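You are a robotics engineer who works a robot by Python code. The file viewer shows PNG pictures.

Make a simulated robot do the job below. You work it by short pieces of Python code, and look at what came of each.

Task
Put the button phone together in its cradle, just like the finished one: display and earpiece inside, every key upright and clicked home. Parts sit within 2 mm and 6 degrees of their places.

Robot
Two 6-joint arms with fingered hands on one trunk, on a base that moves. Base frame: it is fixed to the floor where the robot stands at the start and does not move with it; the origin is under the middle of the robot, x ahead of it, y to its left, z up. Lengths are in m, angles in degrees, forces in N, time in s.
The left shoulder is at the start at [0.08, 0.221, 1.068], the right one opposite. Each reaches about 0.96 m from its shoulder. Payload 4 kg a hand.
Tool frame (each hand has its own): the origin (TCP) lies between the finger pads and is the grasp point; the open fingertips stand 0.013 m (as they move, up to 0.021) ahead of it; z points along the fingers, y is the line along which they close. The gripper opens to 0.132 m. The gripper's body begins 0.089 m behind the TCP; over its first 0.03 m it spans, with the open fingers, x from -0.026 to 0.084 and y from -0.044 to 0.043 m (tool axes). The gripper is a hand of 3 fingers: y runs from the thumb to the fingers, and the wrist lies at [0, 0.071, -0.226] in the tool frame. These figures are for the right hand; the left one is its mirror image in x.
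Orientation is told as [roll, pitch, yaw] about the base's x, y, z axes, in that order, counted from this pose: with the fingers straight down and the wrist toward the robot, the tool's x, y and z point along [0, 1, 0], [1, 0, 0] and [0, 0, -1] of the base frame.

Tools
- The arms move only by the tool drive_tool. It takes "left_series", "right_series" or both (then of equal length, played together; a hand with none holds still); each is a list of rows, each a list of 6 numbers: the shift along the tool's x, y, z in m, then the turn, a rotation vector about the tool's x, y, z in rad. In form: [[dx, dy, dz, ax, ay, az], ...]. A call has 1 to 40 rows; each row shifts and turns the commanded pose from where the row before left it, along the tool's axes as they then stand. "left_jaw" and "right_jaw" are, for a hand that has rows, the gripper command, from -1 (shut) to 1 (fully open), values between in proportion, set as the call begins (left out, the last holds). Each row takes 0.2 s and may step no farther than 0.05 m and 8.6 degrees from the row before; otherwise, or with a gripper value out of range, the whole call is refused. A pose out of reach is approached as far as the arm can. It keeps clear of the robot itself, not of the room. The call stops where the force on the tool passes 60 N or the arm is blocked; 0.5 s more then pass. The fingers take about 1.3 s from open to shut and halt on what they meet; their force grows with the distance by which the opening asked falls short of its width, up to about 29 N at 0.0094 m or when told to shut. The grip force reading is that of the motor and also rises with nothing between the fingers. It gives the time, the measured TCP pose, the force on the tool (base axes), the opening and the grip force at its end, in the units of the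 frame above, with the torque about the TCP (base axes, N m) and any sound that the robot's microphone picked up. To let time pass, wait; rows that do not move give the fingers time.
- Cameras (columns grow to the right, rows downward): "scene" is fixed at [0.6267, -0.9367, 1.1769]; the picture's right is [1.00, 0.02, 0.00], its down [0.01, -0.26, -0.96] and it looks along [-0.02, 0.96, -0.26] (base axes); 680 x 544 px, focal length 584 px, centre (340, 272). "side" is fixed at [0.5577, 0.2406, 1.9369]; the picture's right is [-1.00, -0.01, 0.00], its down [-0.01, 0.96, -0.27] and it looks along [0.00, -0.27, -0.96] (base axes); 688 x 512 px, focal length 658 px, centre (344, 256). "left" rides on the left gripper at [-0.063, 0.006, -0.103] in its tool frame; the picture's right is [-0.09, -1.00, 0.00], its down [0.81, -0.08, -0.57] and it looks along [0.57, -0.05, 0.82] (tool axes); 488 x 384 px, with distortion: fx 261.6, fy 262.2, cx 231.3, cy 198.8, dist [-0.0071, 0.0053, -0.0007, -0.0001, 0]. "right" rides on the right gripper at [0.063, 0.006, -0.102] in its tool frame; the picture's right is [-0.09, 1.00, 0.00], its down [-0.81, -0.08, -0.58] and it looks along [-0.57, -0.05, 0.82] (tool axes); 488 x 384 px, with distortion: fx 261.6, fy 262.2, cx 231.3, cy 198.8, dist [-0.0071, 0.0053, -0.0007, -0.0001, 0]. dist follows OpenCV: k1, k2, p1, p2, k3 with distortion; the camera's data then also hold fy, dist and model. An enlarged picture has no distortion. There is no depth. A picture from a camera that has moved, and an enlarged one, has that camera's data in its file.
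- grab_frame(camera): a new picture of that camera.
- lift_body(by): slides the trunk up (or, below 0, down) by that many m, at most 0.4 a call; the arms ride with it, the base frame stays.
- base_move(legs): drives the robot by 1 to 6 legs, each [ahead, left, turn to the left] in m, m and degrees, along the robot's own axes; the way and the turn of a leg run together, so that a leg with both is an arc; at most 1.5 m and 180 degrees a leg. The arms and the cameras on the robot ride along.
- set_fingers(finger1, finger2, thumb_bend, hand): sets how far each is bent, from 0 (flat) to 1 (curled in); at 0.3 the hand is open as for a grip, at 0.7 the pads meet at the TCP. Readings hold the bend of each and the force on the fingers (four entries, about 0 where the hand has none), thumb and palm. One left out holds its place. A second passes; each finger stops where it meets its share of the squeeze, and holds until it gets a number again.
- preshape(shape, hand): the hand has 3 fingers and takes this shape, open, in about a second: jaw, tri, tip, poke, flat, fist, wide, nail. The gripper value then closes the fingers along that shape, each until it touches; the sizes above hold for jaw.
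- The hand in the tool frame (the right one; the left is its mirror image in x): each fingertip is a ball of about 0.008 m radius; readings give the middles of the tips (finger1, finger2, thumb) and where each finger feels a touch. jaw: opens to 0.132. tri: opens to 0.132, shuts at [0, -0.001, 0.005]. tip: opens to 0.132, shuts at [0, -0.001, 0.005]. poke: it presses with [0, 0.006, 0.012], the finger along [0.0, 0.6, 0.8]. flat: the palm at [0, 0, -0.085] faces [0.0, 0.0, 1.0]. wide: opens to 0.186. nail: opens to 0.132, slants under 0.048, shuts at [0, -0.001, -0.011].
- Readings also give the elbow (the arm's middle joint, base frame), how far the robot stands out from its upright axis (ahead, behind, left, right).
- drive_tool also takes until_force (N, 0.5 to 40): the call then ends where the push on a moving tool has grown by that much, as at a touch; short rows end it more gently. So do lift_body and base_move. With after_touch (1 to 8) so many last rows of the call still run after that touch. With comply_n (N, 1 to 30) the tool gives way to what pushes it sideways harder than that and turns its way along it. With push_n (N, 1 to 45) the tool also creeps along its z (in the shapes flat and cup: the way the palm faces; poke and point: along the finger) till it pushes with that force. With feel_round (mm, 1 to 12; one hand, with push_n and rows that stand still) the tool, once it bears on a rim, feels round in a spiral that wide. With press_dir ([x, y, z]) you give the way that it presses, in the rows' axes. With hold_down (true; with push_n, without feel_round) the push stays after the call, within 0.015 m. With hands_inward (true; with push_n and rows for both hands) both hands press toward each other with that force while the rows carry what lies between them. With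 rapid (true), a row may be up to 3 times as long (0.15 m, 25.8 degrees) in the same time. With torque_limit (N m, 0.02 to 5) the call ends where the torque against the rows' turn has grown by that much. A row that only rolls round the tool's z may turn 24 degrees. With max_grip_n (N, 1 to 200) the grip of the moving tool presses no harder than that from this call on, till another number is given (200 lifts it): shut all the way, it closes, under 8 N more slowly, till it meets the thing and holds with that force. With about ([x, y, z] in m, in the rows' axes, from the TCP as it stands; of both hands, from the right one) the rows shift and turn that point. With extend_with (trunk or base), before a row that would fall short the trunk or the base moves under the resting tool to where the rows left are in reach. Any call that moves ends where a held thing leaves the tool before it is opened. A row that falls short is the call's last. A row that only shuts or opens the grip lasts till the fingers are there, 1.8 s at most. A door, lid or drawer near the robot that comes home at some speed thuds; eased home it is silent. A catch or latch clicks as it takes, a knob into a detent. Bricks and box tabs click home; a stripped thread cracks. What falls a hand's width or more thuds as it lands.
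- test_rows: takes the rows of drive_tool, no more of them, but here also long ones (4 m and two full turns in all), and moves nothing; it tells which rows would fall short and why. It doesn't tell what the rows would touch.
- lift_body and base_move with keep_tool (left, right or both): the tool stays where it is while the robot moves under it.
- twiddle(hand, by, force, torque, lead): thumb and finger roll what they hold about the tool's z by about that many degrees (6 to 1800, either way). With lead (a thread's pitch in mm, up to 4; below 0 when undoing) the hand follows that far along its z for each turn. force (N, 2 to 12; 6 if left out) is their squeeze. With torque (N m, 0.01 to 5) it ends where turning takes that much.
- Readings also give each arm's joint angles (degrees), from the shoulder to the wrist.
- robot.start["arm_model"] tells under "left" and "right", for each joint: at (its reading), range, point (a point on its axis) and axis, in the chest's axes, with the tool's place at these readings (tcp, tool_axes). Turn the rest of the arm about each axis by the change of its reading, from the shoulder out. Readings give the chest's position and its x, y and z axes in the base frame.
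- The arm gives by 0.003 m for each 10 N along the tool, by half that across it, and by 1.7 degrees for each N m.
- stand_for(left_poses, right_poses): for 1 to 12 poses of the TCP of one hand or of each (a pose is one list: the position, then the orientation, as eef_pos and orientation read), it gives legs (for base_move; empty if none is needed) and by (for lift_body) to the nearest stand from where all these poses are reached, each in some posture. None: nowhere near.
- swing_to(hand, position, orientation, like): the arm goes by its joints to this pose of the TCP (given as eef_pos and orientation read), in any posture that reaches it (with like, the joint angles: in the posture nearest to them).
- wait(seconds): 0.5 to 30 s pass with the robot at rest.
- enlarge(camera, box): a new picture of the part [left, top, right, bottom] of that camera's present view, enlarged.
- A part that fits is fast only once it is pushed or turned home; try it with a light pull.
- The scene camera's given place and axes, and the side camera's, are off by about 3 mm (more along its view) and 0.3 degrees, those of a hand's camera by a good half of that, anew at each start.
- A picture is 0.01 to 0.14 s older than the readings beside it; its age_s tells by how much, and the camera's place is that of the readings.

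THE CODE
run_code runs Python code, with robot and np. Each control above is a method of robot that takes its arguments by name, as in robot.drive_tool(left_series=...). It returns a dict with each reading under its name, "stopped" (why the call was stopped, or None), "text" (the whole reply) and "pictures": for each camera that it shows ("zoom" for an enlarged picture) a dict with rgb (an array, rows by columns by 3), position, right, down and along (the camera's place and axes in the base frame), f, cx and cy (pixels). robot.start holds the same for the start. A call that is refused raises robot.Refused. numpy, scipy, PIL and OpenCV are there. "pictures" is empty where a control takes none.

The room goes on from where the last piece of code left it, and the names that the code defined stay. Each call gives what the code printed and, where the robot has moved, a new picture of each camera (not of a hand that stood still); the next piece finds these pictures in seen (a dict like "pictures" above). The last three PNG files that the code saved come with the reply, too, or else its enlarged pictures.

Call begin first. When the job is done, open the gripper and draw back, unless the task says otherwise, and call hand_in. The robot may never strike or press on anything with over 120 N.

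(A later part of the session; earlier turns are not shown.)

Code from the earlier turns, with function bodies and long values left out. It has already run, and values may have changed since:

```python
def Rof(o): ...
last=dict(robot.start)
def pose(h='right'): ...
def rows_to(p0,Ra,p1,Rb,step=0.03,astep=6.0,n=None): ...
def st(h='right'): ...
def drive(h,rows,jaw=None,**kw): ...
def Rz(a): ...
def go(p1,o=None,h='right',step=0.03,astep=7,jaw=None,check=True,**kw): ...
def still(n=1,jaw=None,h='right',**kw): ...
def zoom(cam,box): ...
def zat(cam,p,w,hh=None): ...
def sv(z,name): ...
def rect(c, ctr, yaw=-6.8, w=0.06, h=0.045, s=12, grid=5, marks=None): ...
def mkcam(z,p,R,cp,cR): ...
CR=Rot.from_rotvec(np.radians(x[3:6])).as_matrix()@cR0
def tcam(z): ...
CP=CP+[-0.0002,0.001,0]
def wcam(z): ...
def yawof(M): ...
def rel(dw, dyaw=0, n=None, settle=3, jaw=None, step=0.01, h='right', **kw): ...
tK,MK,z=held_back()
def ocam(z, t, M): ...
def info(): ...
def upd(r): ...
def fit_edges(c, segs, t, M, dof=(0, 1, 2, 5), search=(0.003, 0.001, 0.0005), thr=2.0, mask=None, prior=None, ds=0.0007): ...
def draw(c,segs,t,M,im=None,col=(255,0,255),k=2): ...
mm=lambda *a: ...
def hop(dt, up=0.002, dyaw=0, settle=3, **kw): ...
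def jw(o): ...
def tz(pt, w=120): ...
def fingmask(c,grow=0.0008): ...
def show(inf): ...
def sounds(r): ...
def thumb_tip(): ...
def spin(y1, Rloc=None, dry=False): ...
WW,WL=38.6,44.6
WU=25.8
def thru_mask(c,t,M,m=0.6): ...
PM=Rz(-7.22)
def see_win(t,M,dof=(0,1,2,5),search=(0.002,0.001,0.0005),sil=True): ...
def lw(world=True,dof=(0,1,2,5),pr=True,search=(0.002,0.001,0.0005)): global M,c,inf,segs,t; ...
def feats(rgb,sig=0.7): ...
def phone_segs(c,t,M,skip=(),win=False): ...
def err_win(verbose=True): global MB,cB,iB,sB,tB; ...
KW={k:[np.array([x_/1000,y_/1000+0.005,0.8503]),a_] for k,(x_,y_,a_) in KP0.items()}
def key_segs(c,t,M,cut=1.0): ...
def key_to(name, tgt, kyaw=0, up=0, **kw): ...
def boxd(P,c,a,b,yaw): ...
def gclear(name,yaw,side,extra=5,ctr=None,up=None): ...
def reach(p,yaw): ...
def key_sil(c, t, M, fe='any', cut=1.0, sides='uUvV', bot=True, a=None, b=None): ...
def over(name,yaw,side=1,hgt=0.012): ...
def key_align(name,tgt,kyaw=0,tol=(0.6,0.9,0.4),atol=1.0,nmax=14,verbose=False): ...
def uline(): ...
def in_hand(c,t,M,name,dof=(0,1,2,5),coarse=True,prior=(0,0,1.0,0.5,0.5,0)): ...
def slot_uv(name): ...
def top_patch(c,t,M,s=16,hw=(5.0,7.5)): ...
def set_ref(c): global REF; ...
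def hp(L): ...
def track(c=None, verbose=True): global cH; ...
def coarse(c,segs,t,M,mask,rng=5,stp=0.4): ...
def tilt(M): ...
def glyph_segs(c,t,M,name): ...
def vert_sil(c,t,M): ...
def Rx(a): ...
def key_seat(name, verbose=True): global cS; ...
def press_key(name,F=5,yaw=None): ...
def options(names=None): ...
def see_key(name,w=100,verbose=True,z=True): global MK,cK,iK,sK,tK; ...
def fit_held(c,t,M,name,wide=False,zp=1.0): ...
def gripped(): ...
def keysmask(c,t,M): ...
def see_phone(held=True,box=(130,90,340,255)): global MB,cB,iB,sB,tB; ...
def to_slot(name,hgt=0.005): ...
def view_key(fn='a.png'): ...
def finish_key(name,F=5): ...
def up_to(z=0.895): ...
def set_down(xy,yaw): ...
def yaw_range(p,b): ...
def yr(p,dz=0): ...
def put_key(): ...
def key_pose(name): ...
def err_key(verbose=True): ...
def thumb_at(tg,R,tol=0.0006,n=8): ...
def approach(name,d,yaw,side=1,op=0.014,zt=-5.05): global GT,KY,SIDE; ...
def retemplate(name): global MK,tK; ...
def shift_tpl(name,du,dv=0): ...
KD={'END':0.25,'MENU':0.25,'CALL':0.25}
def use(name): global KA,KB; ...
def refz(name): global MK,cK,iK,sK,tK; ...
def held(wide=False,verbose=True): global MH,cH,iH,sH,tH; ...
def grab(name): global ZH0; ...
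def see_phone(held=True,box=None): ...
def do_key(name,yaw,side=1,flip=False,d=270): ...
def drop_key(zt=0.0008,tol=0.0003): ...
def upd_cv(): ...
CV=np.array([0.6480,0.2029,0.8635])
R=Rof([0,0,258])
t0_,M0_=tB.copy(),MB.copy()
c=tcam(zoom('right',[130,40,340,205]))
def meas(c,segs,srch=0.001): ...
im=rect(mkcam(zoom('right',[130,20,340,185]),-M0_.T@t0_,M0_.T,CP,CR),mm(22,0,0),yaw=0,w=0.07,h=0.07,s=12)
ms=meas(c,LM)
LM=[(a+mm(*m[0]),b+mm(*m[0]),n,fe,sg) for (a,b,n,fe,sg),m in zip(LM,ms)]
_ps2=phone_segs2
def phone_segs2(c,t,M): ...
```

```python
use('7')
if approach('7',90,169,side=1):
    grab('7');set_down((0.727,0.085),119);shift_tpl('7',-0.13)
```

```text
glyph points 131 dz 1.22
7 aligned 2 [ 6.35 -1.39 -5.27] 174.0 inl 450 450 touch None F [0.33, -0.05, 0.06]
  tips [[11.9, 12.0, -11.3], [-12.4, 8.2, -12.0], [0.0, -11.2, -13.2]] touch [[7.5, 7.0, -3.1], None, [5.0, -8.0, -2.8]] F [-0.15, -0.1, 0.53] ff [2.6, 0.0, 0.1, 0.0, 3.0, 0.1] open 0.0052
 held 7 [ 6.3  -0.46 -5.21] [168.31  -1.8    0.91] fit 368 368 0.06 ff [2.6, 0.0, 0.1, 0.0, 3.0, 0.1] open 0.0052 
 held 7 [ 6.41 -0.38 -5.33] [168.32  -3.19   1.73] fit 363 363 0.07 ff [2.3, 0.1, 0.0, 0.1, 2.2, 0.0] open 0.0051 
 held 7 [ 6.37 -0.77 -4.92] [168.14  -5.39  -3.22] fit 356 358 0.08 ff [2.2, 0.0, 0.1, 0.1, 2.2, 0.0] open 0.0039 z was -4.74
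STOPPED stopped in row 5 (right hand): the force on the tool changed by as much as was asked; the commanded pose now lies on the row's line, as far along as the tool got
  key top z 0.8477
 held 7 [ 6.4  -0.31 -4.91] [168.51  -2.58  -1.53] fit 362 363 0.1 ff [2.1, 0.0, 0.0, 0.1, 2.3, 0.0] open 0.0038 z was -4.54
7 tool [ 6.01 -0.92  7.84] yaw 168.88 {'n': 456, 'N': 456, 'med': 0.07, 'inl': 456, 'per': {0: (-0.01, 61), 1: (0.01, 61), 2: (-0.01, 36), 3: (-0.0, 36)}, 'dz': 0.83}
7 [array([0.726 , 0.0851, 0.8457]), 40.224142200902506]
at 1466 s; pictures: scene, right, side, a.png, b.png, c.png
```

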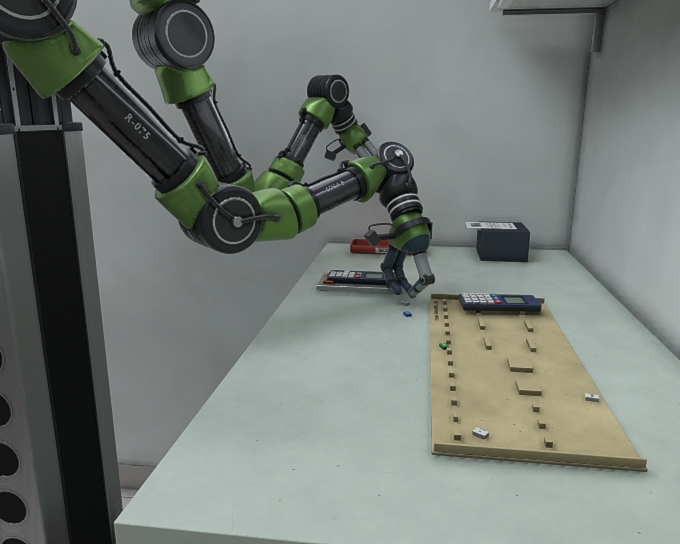

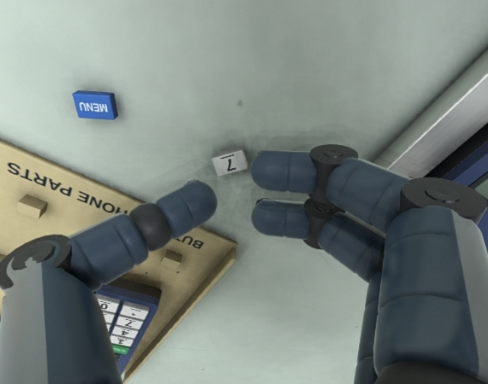

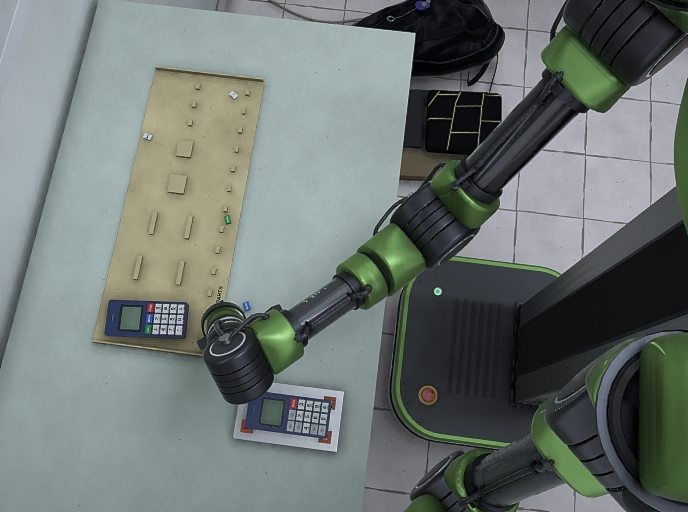

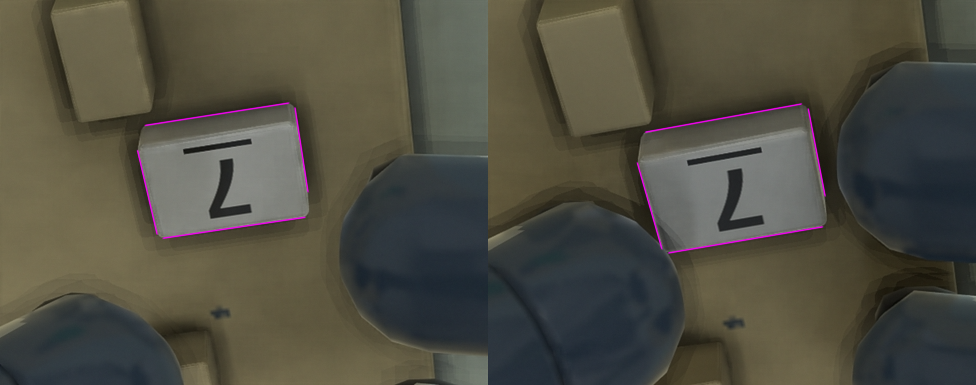

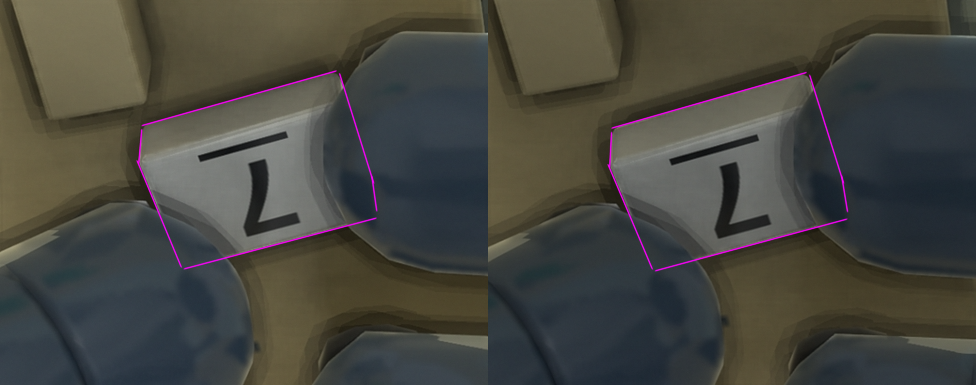

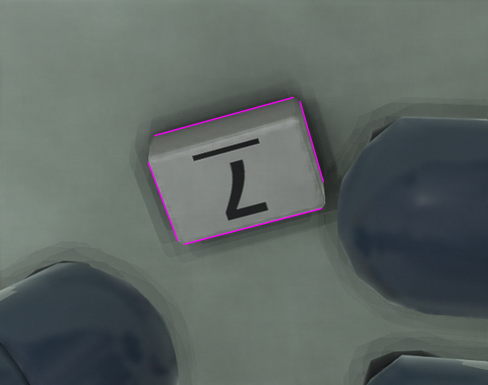

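```python
print(KW['*'],gclear('*',KW['*'][1]+262,1))
do_key('*',(KW['*'][1]+262)%360,side=1,flip=True)
```

```text
[array([ 0.7668, -0.3708,  0.8503]), -132.0802242126394] (np.float64(5.940643281004328), 'f', (740, -375))
glyph points 88 dz -0.26
* aligned 3 [ 6.49 -0.46 -5.09] -7.74 inl 342 342 touch None F [-0.24, 0.22, -0.22]
  tips [[11.6, 10.6, -10.9], [-12.4, 8.7, -11.7], [0.2, -10.5, -11.9]] touch [[7.1, 5.8, -3.0], None, [3.9, -8.8, -2.6]] F [-0.04, 0.11, 0.53] ff [2.2, 0.0, 0.1, 0.1, 3.1, 0.0] open 0.0054
 held * [ 6.46 -0.88 -4.97] [-11.13  -0.48  -0.56] fit 242 242 0.1 ff [2.2, 0.0, 0.1, 0.1, 3.1, 0.0] open 0.0054 
 held * [ 6.61 -1.04 -5.24] [-11.64  -3.42  -2.05] fit 240 243 0.1 ff [2.1, 0.0, 0.0, 0.1, 2.2, 0.0] open 0.005 
j range [ -41. -111. -100.] [ 41. -66. 138.] z 0.891 0.9
 held * [ 6.23 -0.95 -4.68] [-10.37  -4.09  -2.68] fit 242 272 0.28 ff [2.7, 0.0, 0.1, 0.0, 2.7, 0.0] open 0.0048 z was -4.17
 held * [ 6.59 -1.   -5.23] [-9.34 -4.31 -1.68] fit 270 270 0.1 ff [2.6, 0.0, 0.0, 0.0, 2.6, 0.0] open 0.0048 
 err [2.05 0.63 4.04] [-2.49 -3.94 -1.09] fit 732 744 0.21 F [0.05, 0.07, -0.2] CVest [0.6477 0.2028 0.8629]
aligned after 1 [[-0.08, 0.95, 3.36, -0.07], [0.13, 0.1, 0.91, -0.23]]
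 held * [ 6.43 -1.02 -4.97] [-9.16 -3.98 -1.41] fit 271 271 0.1 ff [2.6, 0.1, 0.1, 0.1, 2.6, 0.0] open 0.0048 
 err [0.13 0.1  0.91] [-2.23 -3.67 -0.23] fit 728 745 0.22 F [-0.42, 0.25, -0.09] CVest [0.6472 0.2033 0.8636]
* seat (u,v if top is 2.9 high) [ 0.2  -0.16] yaw 0.08 251 251
  thumb [0.7 0.6 4.8] 895 907
STOPPED stopped in row 14 (right hand): the force on the tool changed by as much as was asked; the commanded pose now lies on the row's line, as far along as the tool got
   ['heard: snap', "stopped in row 14 (right hand): the force on the tool changed by as much as was asked; the commanded pose now lies on the row's line, as far along as the tool got"]
  tips [[11.7, 14.0, -11.3], [-11.8, 13.8, -11.1], [-0.1, -14.8, -12.1]] touch [None, None, [-0.3, -12.7, -1.3]] F None ff [0.1, 0.0, 0.0, 0.1, 3.6, 0.0] open 0.0116
  thumb [ 0.6  1.3 -0. ]
* seat (u,v if top is 2.9 high) [-0.03 -0.  ] yaw 0.06 258 258
* snap True
at 1518 s; pictures: scene, right, side, a.png, b.png, c.png
```

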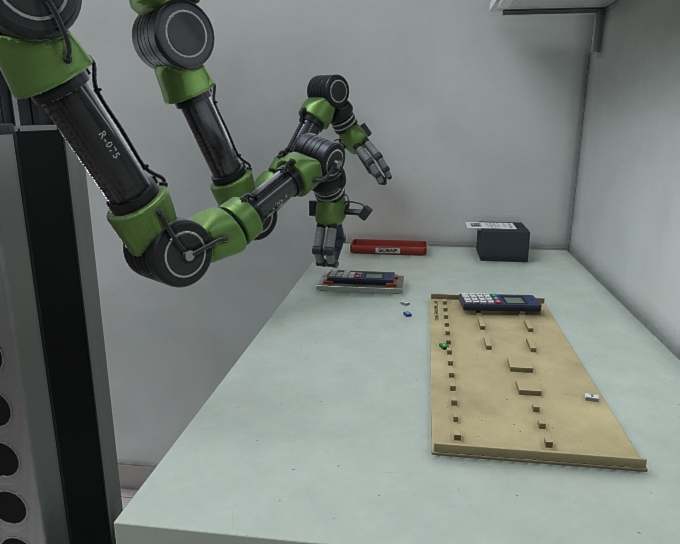

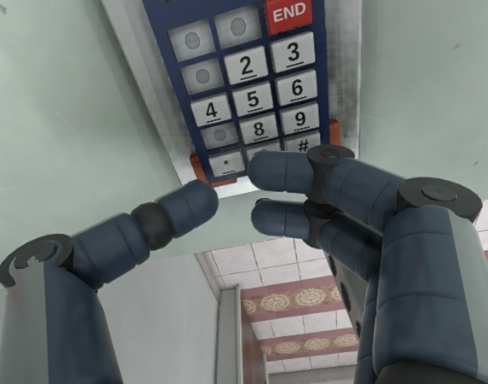

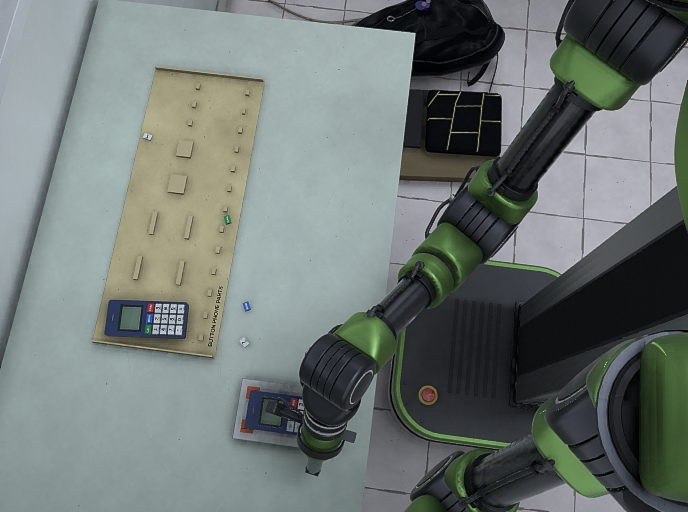

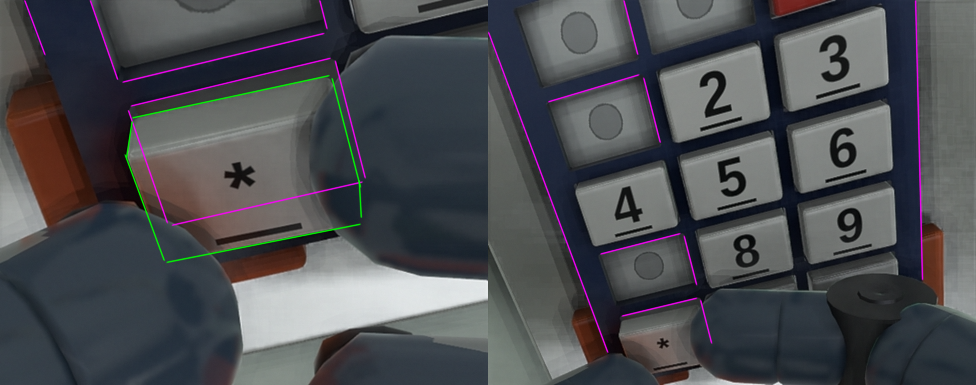

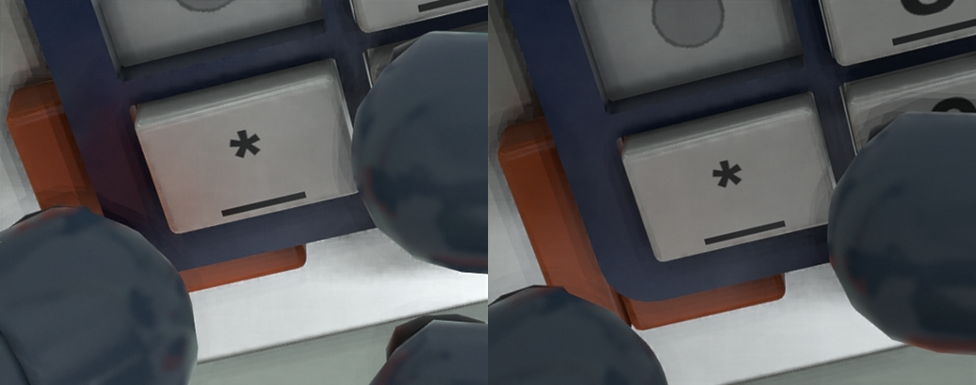

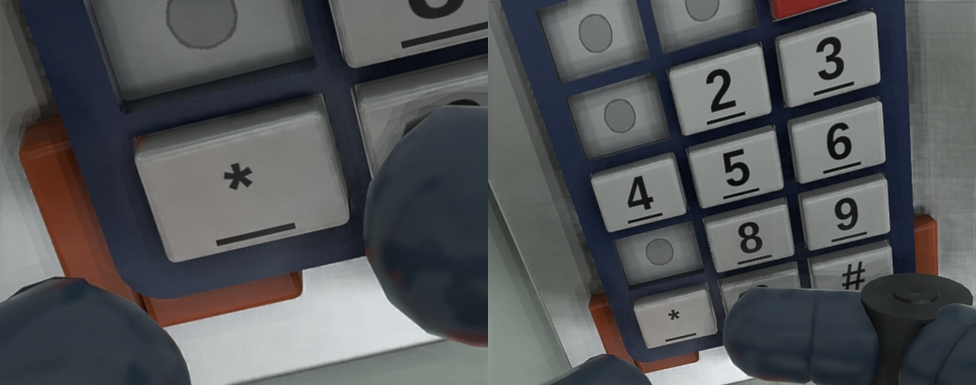

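```python
do_key('MENU',KW['MENU'][1]+260)
```

```text
MENU aligned 6 [ 6.15 -1.58 -5.23] -10.12 inl 698 704 touch None F [-0.17, -0.35, -0.08]
  tips [[12.2, 11.9, -10.0], [-12.4, 8.9, -11.4], [-0.7, -11.1, -12.0]] touch [[7.1, 5.6, -3.2], None, [5.4, -8.5, -3.2]] F [0.0, 0.2, 0.55] ff [2.8, 0.1, 0.1, 0.1, 3.3, 0.1] open 0.0046
 held MENU [ 5.93 -0.56 -4.91] [-12.84  -1.88   0.64] fit 569 569 0.1 ff [2.8, 0.1, 0.1, 0.1, 3.3, 0.1] open 0.0046 
 held MENU [ 5.99 -0.56 -5.07] [-13.15  -3.65   0.36] fit 562 569 0.12 ff [2.8, 0.0, 0.0, 0.0, 2.8, 0.0] open 0.0045 
 held MENU [ 6.   -1.65 -4.88] [-12.99  -6.41  -3.69] fit 526 542 0.12 ff [2.4, 0.0, 0.0, 0.0, 2.5, 0.0] open 0.0042 z was -4.88
 err [ 0.06 -0.31  2.15] [-5.22 -5.27 -0.69] fit 423 432 0.18 F [0.22, 0.04, 0.09] CVest [0.6476 0.2015 0.8638]
aligned after 7 [[-0.08, -1.02, 0.21, 0.1], [-0.09, -0.43, 0.5, 0.01], [0.04, 0.1, 1.0, -0.06]]
 held MENU [ 6.12 -0.94 -4.88] [-12.64  -6.09  -2.23] fit 407 420 0.1 ff [2.2, 0.1, 0.0, 0.0, 2.3, 0.0] open 0.0039 z was -4.67
 err [0.06 0.08 1.01] [-3.5  -5.46 -0.09] fit 410 421 0.15 F [0.03, 0.26, -0.17] CVest [0.6494 0.2037 0.8631]
MENU seat (u,v if top is 2.9 high) [-0.1  -0.21] yaw 0.21 595 620
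  thumb [0.9 1.6 5. ] 647 678
  thumb [0.2 0.1 5.2] 640 671
STOPPED stopped in row 15 (right hand): the force on the tool changed by as much as was asked; the commanded pose now lies on the row's line, as far along as the tool got
   ['heard: snap', "stopped in row 15 (right hand): the force on the tool changed by as much as was asked; the commanded pose now lies on the row's line, as far along as the tool got"]
  tips [[12.6, 14.4, -10.3], [-11.8, 14.1, -12.0], [-0.5, -15.0, -12.6]] touch [None, None, [0.9, -12.9, -1.6]] F None ff [0.0, 0.0, 0.0, 0.0, 3.7, 0.0] open 0.0113
  thumb [0.1 0.6 0.1]
MENU seat (u,v if top is 2.9 high) [-0.04  0.01] yaw 0.18 579 620
MENU snap True
at 1565 s; pictures: scene, right, side, a.png, b.png, c.png
```

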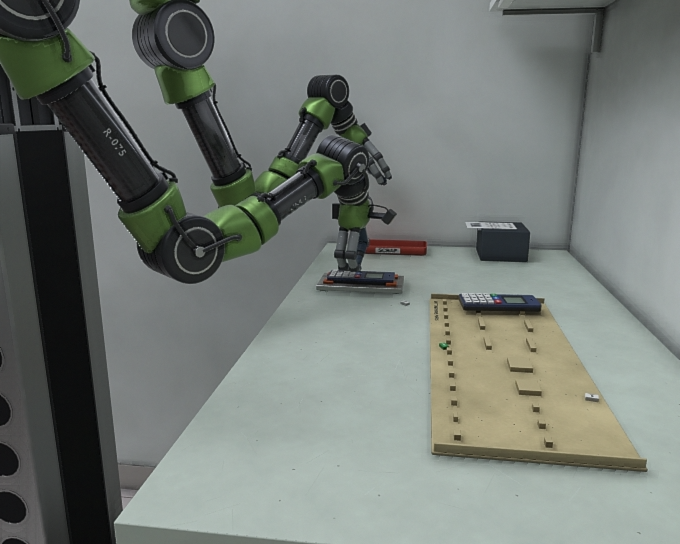

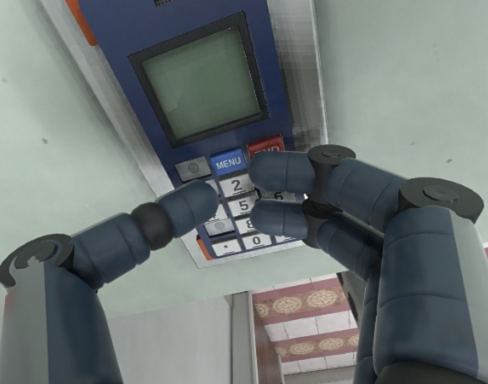

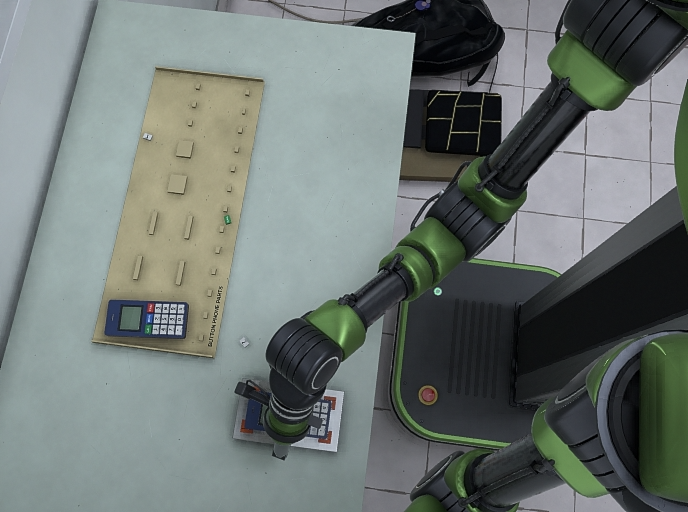

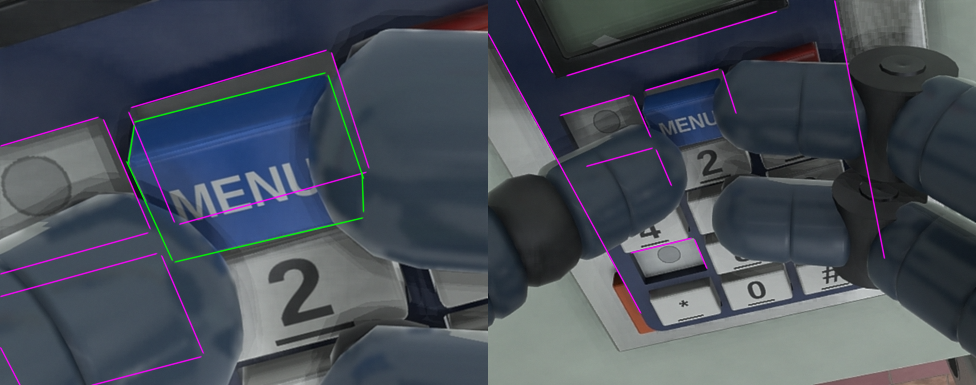

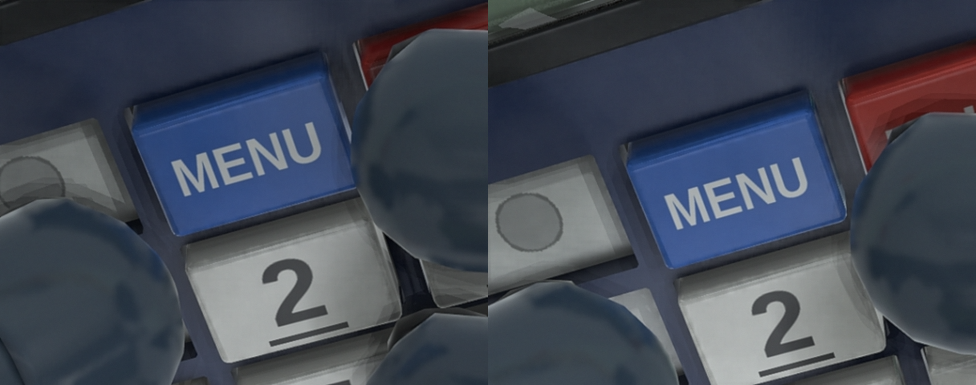

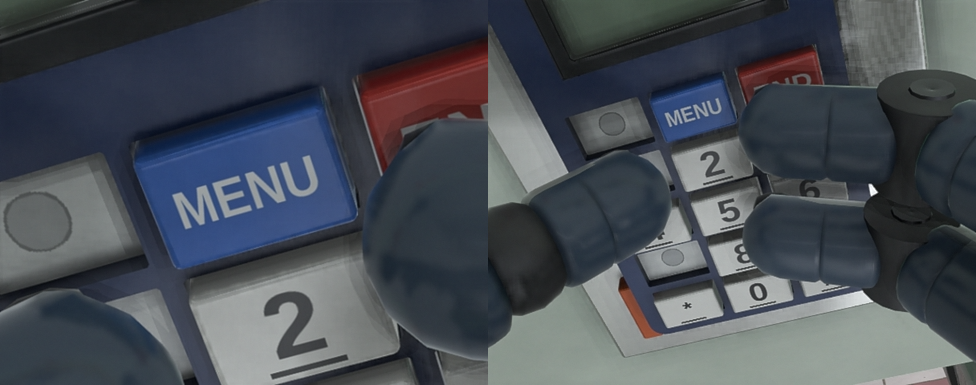

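```python
do_key('7',KW['7'][1]+258)
```

```text
7 aligned 2 [ 6.56 -0.5  -5.04] -12.01 inl 440 440 touch None F [0.21, 0.08, -0.19]
  tips [[11.4, 12.1, -10.1], [-12.2, 8.0, -11.9], [-0.2, -11.1, -12.9]] touch [[6.7, 5.5, -2.5], None, [4.9, -9.0, -2.7]] F [0.13, -0.02, 0.3] ff [2.7, 0.0, 0.1, 0.1, 2.9, 0.0] open 0.0052
 held 7 [ 6.33 -0.62 -5.15] [-14.49  -1.81   1.25] fit 363 366 0.09 ff [2.7, 0.0, 0.1, 0.1, 2.9, 0.0] open 0.0052 
 held 7 [ 6.39 -0.56 -5.19] [-14.43  -2.83   2.04] fit 355 365 0.1 ff [2.5, 0.1, 0.1, 0.0, 2.6, 0.1] open 0.0051 z was -5.21
 held 7 [ 6.39 -1.05 -4.69] [-13.73  -6.56  -0.14] fit 328 329 0.06 ff [1.8, 0.0, 0.0, 0.0, 1.8, 0.0] open 0.0037 z was -4.66
 err [-0.65  0.37  4.7 ] [-1.96 -6.47 -0.72] fit 898 906 0.19 F [-0.15, 0.03, 0.09] CVest [0.6487 0.2025 0.8641]
aligned after 7 [[-0.35, -0.12, 1.56, -0.16], [0.79, -0.4, 1.86, -0.18], [-0.26, 0.01, 0.15, -0.15]]
 held 7 [ 6.3  -1.11 -4.69] [-13.33  -7.39  -0.77] fit 331 331 0.05 ff [2.0, 0.0, 0.0, 0.0, 2.0, 0.0] open 0.0037 z was -4.59
 err [-0.26  0.01  0.15] [-2.88 -7.12 -0.15] fit 817 835 0.2 F [0.13, 0.02, -0.28] CVest [0.6486 0.2033 0.8621]
7 seat (u,v if top is 2.9 high) [-0.12  0.16] yaw -0.29 342 342
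  thumb [-0.   0.4  4.9] 912 923
STOPPED stopped in row 15 (right hand): the force on the tool changed by as much as was asked; the commanded pose now lies on the row's line, as far along as the tool got
   ['heard: snap', "stopped in row 15 (right hand): the force on the tool changed by as much as was asked; the commanded pose now lies on the row's line, as far along as the tool got"]
  tips [[11.8, 14.4, -11.0], [-12.1, 14.5, -10.5], [0.4, -15.8, -12.3]] touch [None, None, [2.4, -12.5, -1.0]] F None ff [0.1, 0.1, 0.1, 0.1, 3.4, 0.0] open 0.0121
  thumb [ 0.1  0.3 -0.1]
7 seat (u,v if top is 2.9 high) [0.03 0.05] yaw -0.31 344 344
7 snap True
at 1608 s; pictures: scene, right, side, a.png, b.png, c.png
```

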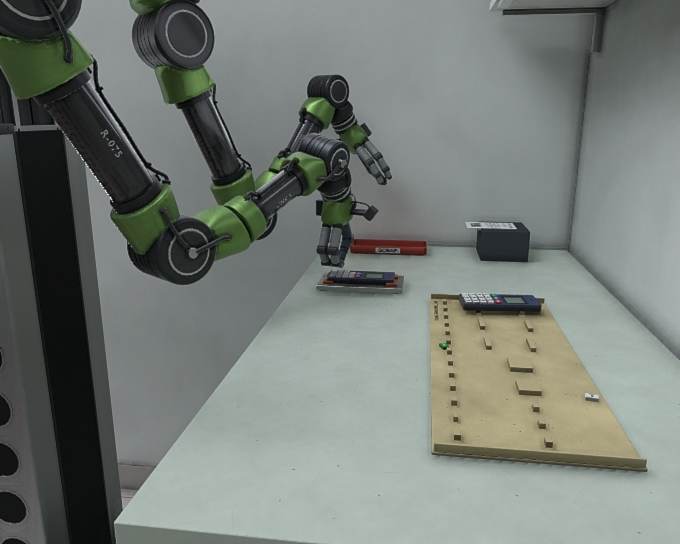

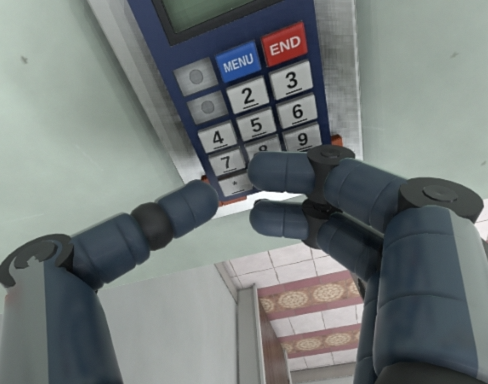

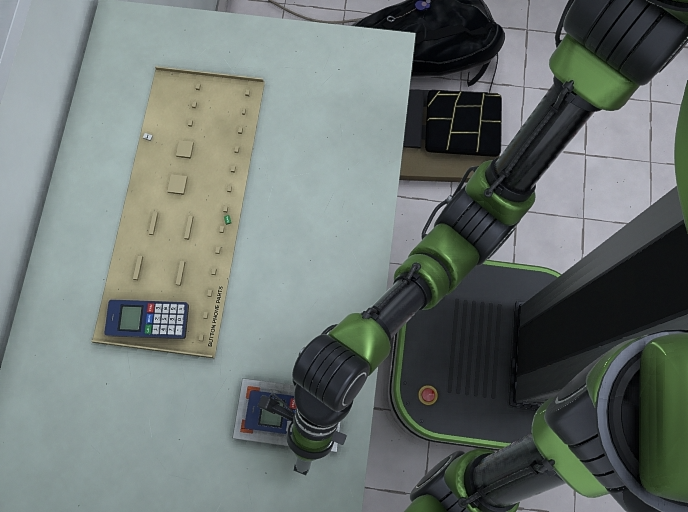

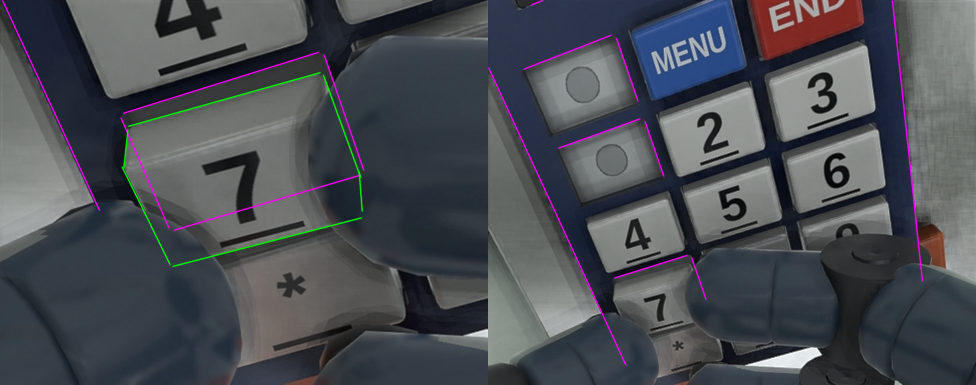

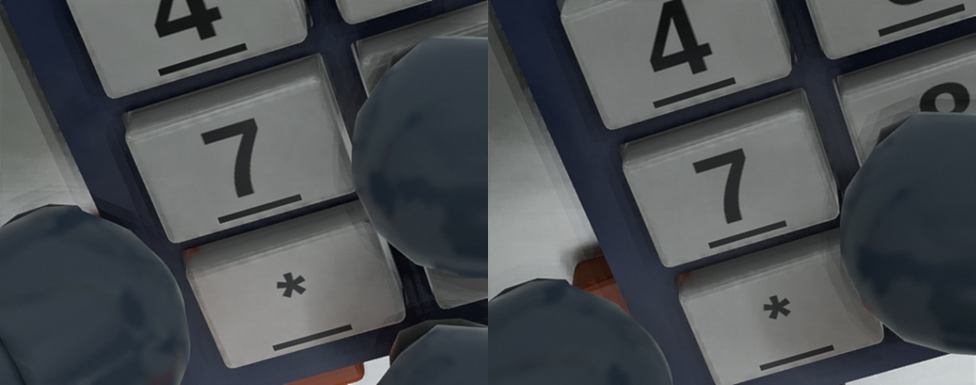

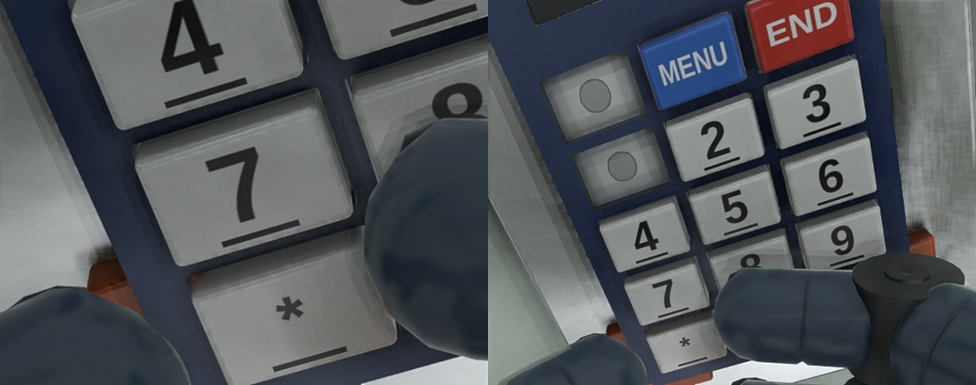

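```python
up_to(0.89);R=Rof([0,0,263]);go(np.array([0.765,-0.127,0.885]),R);still(2)
KD['CALL']=0.2;use('CALL')
try:see_key('CALL',w=82)
except AssertionError as e:print(e)
print(KW['CALL']);c=wcam(zoom('right',[130,30,340,195]));sv(rect(c,[0.79,-0.125,0.8505],yaw=0,w=0.11,h=0.09,s=8),'a.png');sv(draw(cK,sK,tK,MK,k=1),'b.png')
```

```text
CALL tool [-0.57  2.15 31.56] yaw -24.92 {'n': 174, 'N': 174, 'med': 0.08, 'inl': 150, 'per': {0: (0.0, 56), 1: (-0.0, 60), 2: (-0.0, 35), 3: (0.11, 23)}, 'dz': 0.33}
[array([ 0.7658, -0.1279,  0.8503]), 17.91557257694741]
at 1612 s; pictures: scene, right, side, a.png, b.png
```

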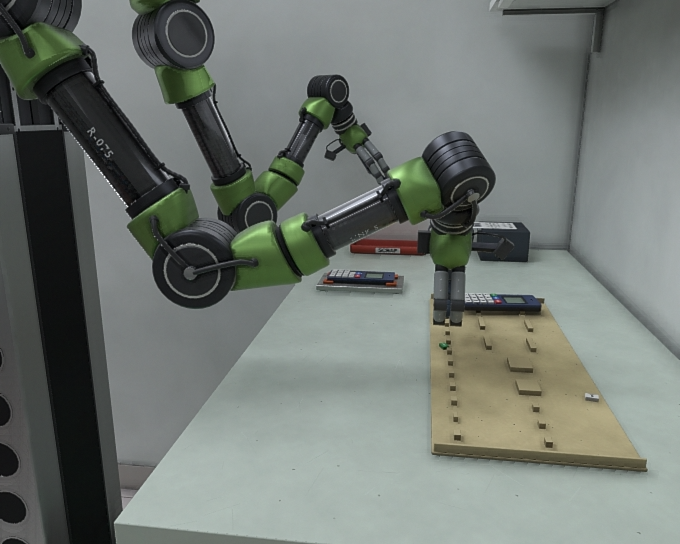

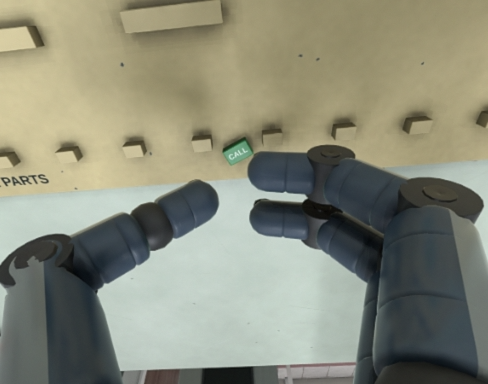

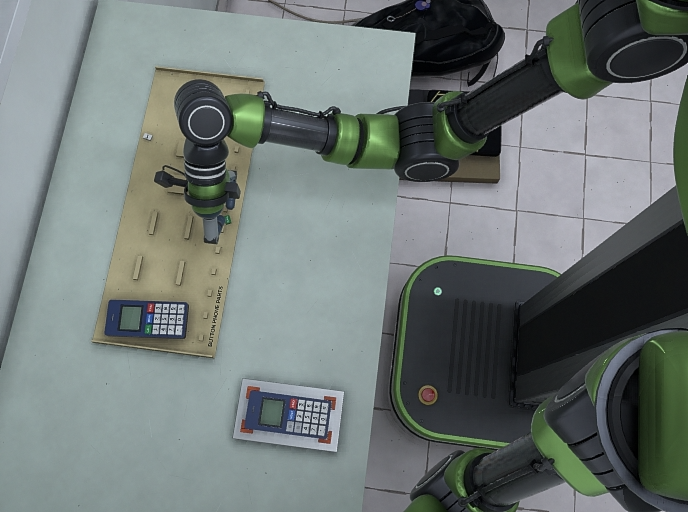

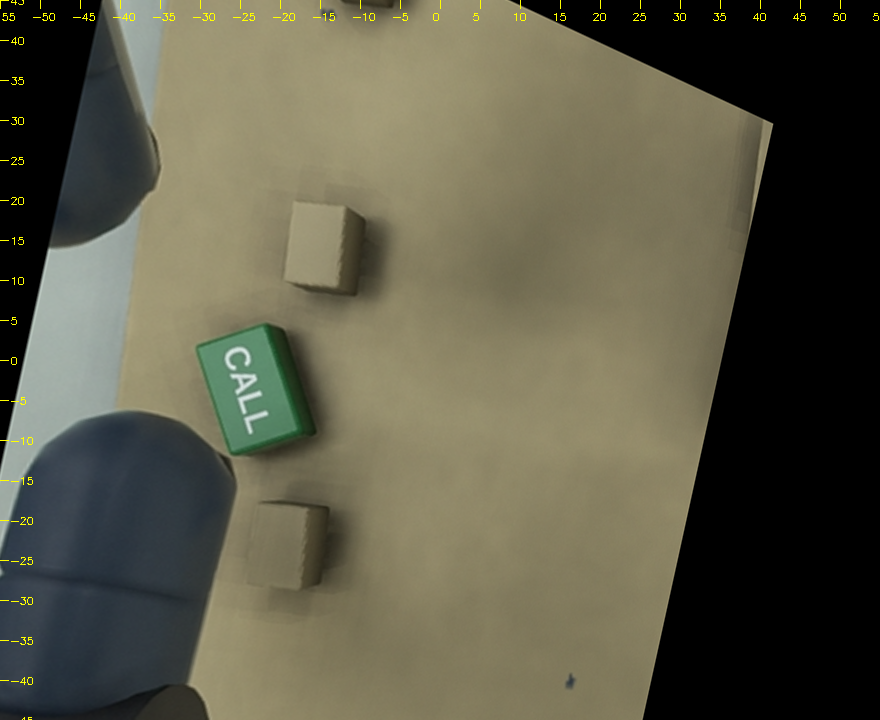

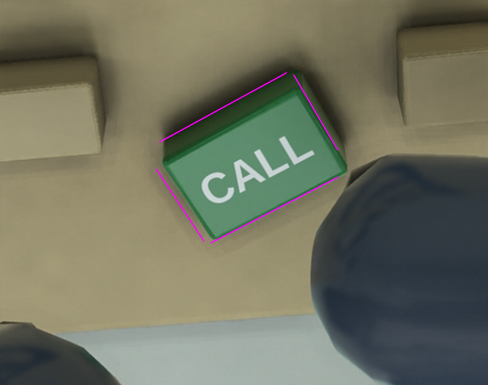

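```python
rel([0,0,0.03],settle=0)
upd(robot.preshape(shape='jaw',hand='right'));upd(robot.set_fingers(finger1=0.1,finger2=0.1,thumb_bend=0.38,hand='right'));upd(robot.wait(seconds=1.5));info()
T=thumb_tip();T[0]=0;R=Rof([0,0,263]);kc=np.array([0.7658,-0.1287,0.8503]);print(T)
go(kc+[0,0,0.008]-R@T,R,step=0.012);still(2);st()
p,R=pose();sv(zat('scene',kc,60),'a.png');sv(tz(R.T@(kc-p),120),'b.png')
```

```text
tips [[12.3, 95.6, -6.0], [-11.5, 94.5, -6.0], [0.3, -62.4, 4.2]] touch [] F [-0.14, 0.16, -0.2] ff [0.1, 0.0, 0.0, 0.1, 0.0, 0.0] open 0.1427
[ 0.     -0.0624  0.0134]
t=1618.9 right pos [0.7575, -0.188, 0.8735] ori [0.2, -0.2, -97.0] F [-0.2, -0.1, 0.0] open 0.1427 grip 0.1 q [-2.0, 24.1, 0.0, 91.2, 42.2, -107.8, 107.9] stopped None
at 1619 s; pictures: scene, right, side, a.png, b.png
```

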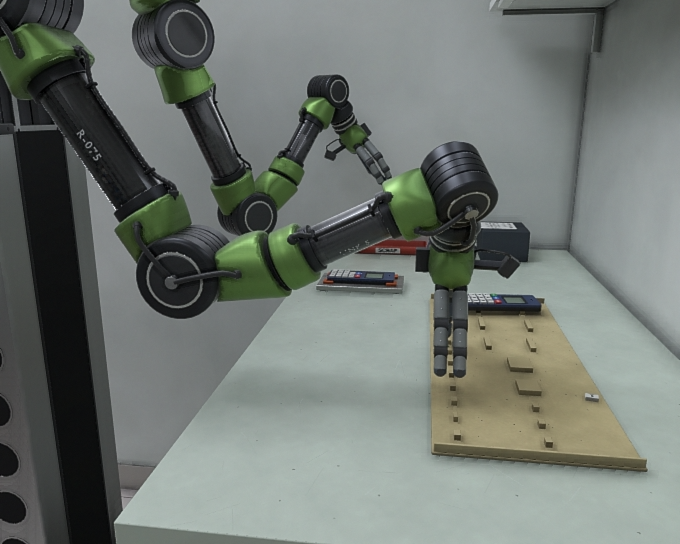

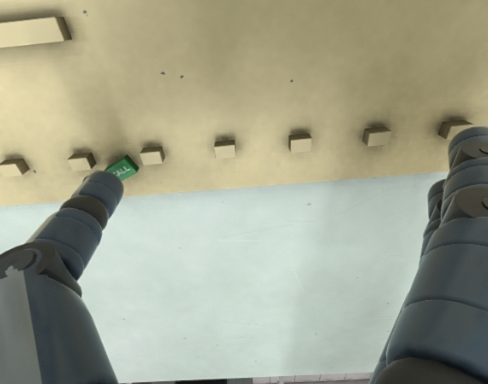

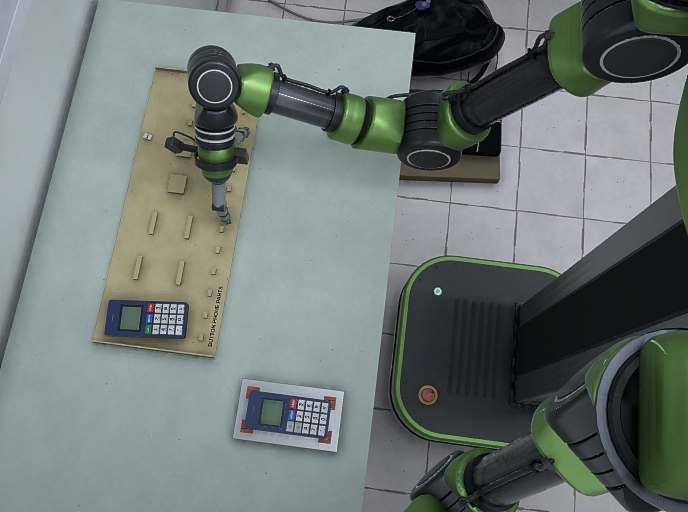

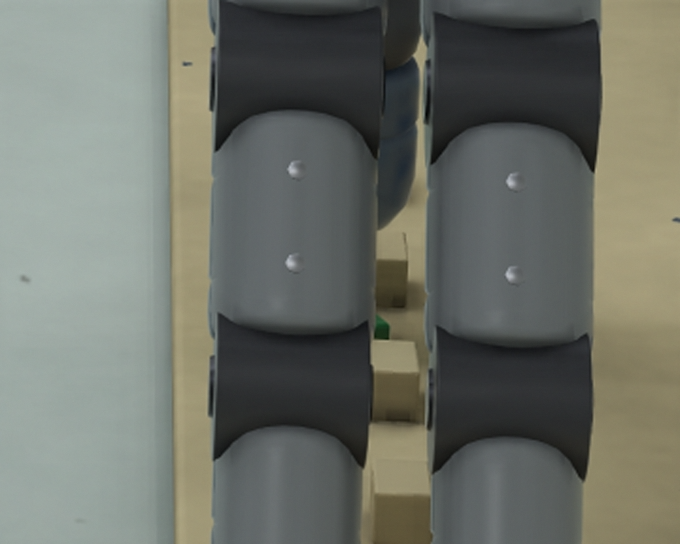

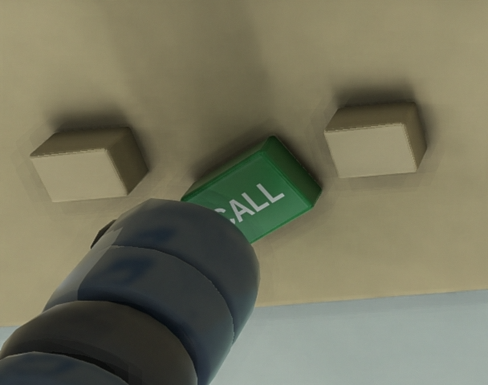

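```python
def see_call():
    global cK,tK,MK,iK,sK
    p,R=pose();k=KW['CALL'];tK,MK=R.T@(k[0]-p),R.T@Rz(k[1]);cK=tz(tK,100);mk=fingmask(cK,0.001)
    tK=coarse_gr(cK,tK,MK,mk);sK=key_sil(cK,tK,MK,'gr',cut=0.3)
    tK,MK,iK=fit_edges(cK,sK,tK,MK,dof=(0,1,5),search=(0.0015,0.0007,0.0004),mask=mk,thr=4,ds=0.0003)
    KW['CALL']=[np.r_[(p+R@tK)[:2],0.8503],yawof(R@MK)];print('CALL',KW['CALL'],'thumb-key',((T-tK)*1000).round(1),iK['inl'],iK['n'])
def coarse_gr(c,t,M,mk): return coarse(c,key_sil(c,t,M,'gr',cut=0.3),t,M,mk,rng=4,stp=0.25)
for i in range(3):
    see_call();d=tK-T;d[2]=0
    if np.abs(d).max()<0.0009:break
    hop(d*0.8,up=0.001)
a=draw(cK,sK,tK,MK,k=1)
r=rel([0,0,-0.013],step=0.0008,settle=0,until_force=1.2);info();see_call()
p,R=pose();rows=rows_to(p,R,p+[0.012,-0.0005,0],R,step=0.002)
r=drive('right',rows+[[0]*6]*2,push_n=1.5);print(sounds(r));info();KW['CALL'][0]=KW['CALL'][0]+[0.012,0,0];see_call()
sv(np.hstack([a,draw(cK,sK,tK,MK,k=1)]),'a.png')
```

```text
CALL [array([ 0.7633, -0.128 ,  0.8503]), 18.08894051317714] thumb-key [ 1.6 -2.1 -9.6] 61 65
CALL [array([ 0.7641, -0.1292,  0.8503]), 18.05664038604843] thumb-key [ 0.5 -0.5 -9.5] 61 64
STOPPED stopped in row 17 (right hand): the force on the tool changed by as much as was asked; the commanded pose now lies on the row's line, as far along as the tool got
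  tips [[12.3, 95.6, -6.0], [-11.5, 94.5, -6.0], [0.0, -61.0, 4.8]] touch [None, None, [0.0, -60.9, 12.6]] F None ff [0.0, 0.1, 0.1, 0.0, 0.4, 0.0] open 0.1419
CALL [array([ 0.7635, -0.1289,  0.8503]), 18.03571063547681] thumb-key [-0.1  0.1  1. ] 33 38
[]
  tips [[12.3, 95.6, -6.0], [-11.5, 94.5, -6.0], [0.1, -58.8, 3.1]] touch [] F [0.33, -0.14, 0.02] ff [0.0, 0.0, 0.0, 0.1, 0.0, 0.1] open 0.1396
CALL [array([ 0.7728, -0.1269,  0.8503]), 18.035710635476818] thumb-key [4.2 1.2 3. ] 0 0
at 1627 s; pictures: scene, right, side, a.png
```

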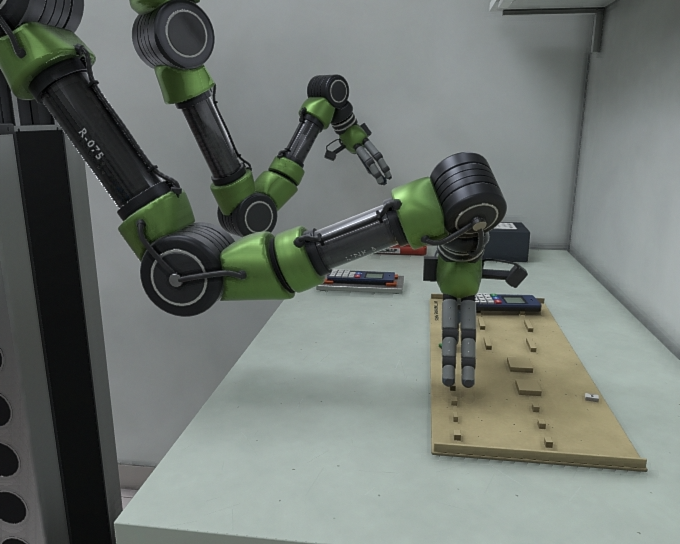

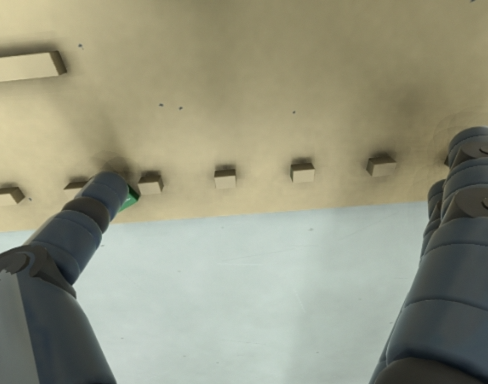

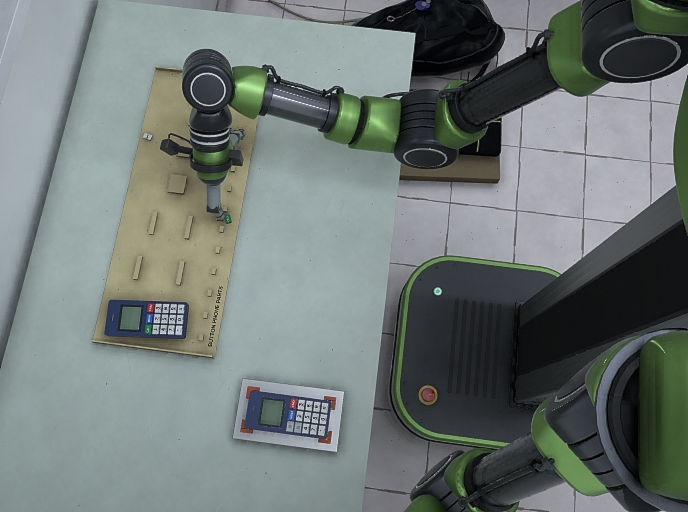

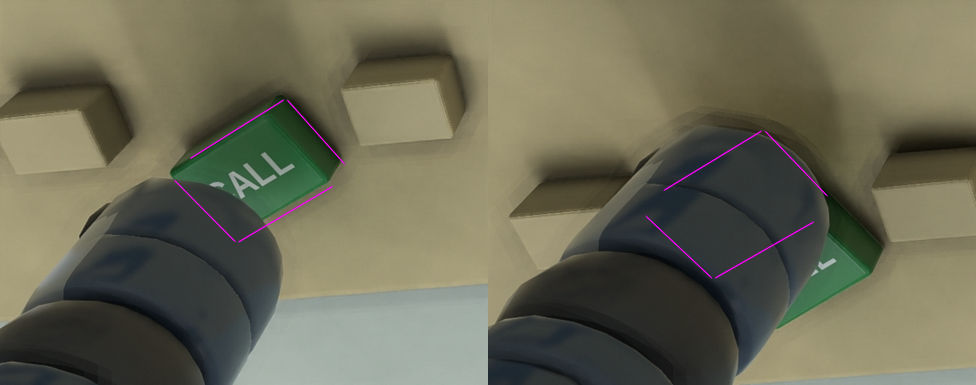

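```python
rel([0,0,0.02],step=0.004,settle=0);rel([0,0,0.03],settle=0)
upd(robot.preshape(shape='nail',hand='right'));still(1,jaw=jw(0.022));still(3);info()
KW['CALL']=[np.array([0.7645,-0.1287,0.8503]),18]
T=np.array(last['right_fingertips'][2])+mm(0,2.9,10.5);T[0]=0;print(T)
R=Rof([0,0,270])@Rx(-9);off=mm(-16,-2.5,0)
go(KW['CALL'][0]+off+[0,0,0.03]-R@T,R);go(KW['CALL'][0]+off+[0,0,0.006]-R@T,R,step=0.008);still(2);st()
see_call();p,R=pose();print('nail - key (world)',(R@(T-tK)*1000).round(1));sv(draw(cK,sK,tK,MK),'a.png')
```

```text
tips [[11.8, 18.0, -11.1], [-11.8, 17.7, -10.6], [0.4, -20.4, -12.5]] touch [] F [0.23, -0.04, -0.17] ff [0.1, 0.1, 0.0, 0.0, 0.1, 0.1] open 0.0211
[ 0.     -0.0175 -0.002 ]
t=1636.3 right pos [0.7473, -0.1499, 0.8574] ori [-0.1, -9.0, -90.1] F [1.1, 0.7, 0.3] open 0.0211 grip 0.1 q [-10.3, 23.3, 0.0, 91.1, 32.9, -109.1, 105.8] stopped None
CALL [array([ 0.7644, -0.1311,  0.8503]), 19.74421158112575] thumb-key [-17.1   2.2  -6. ] 108 124
nail - key (world) [-17.1  -1.2   6.3]
at 1636 s; pictures: scene, right, side, a.png
```

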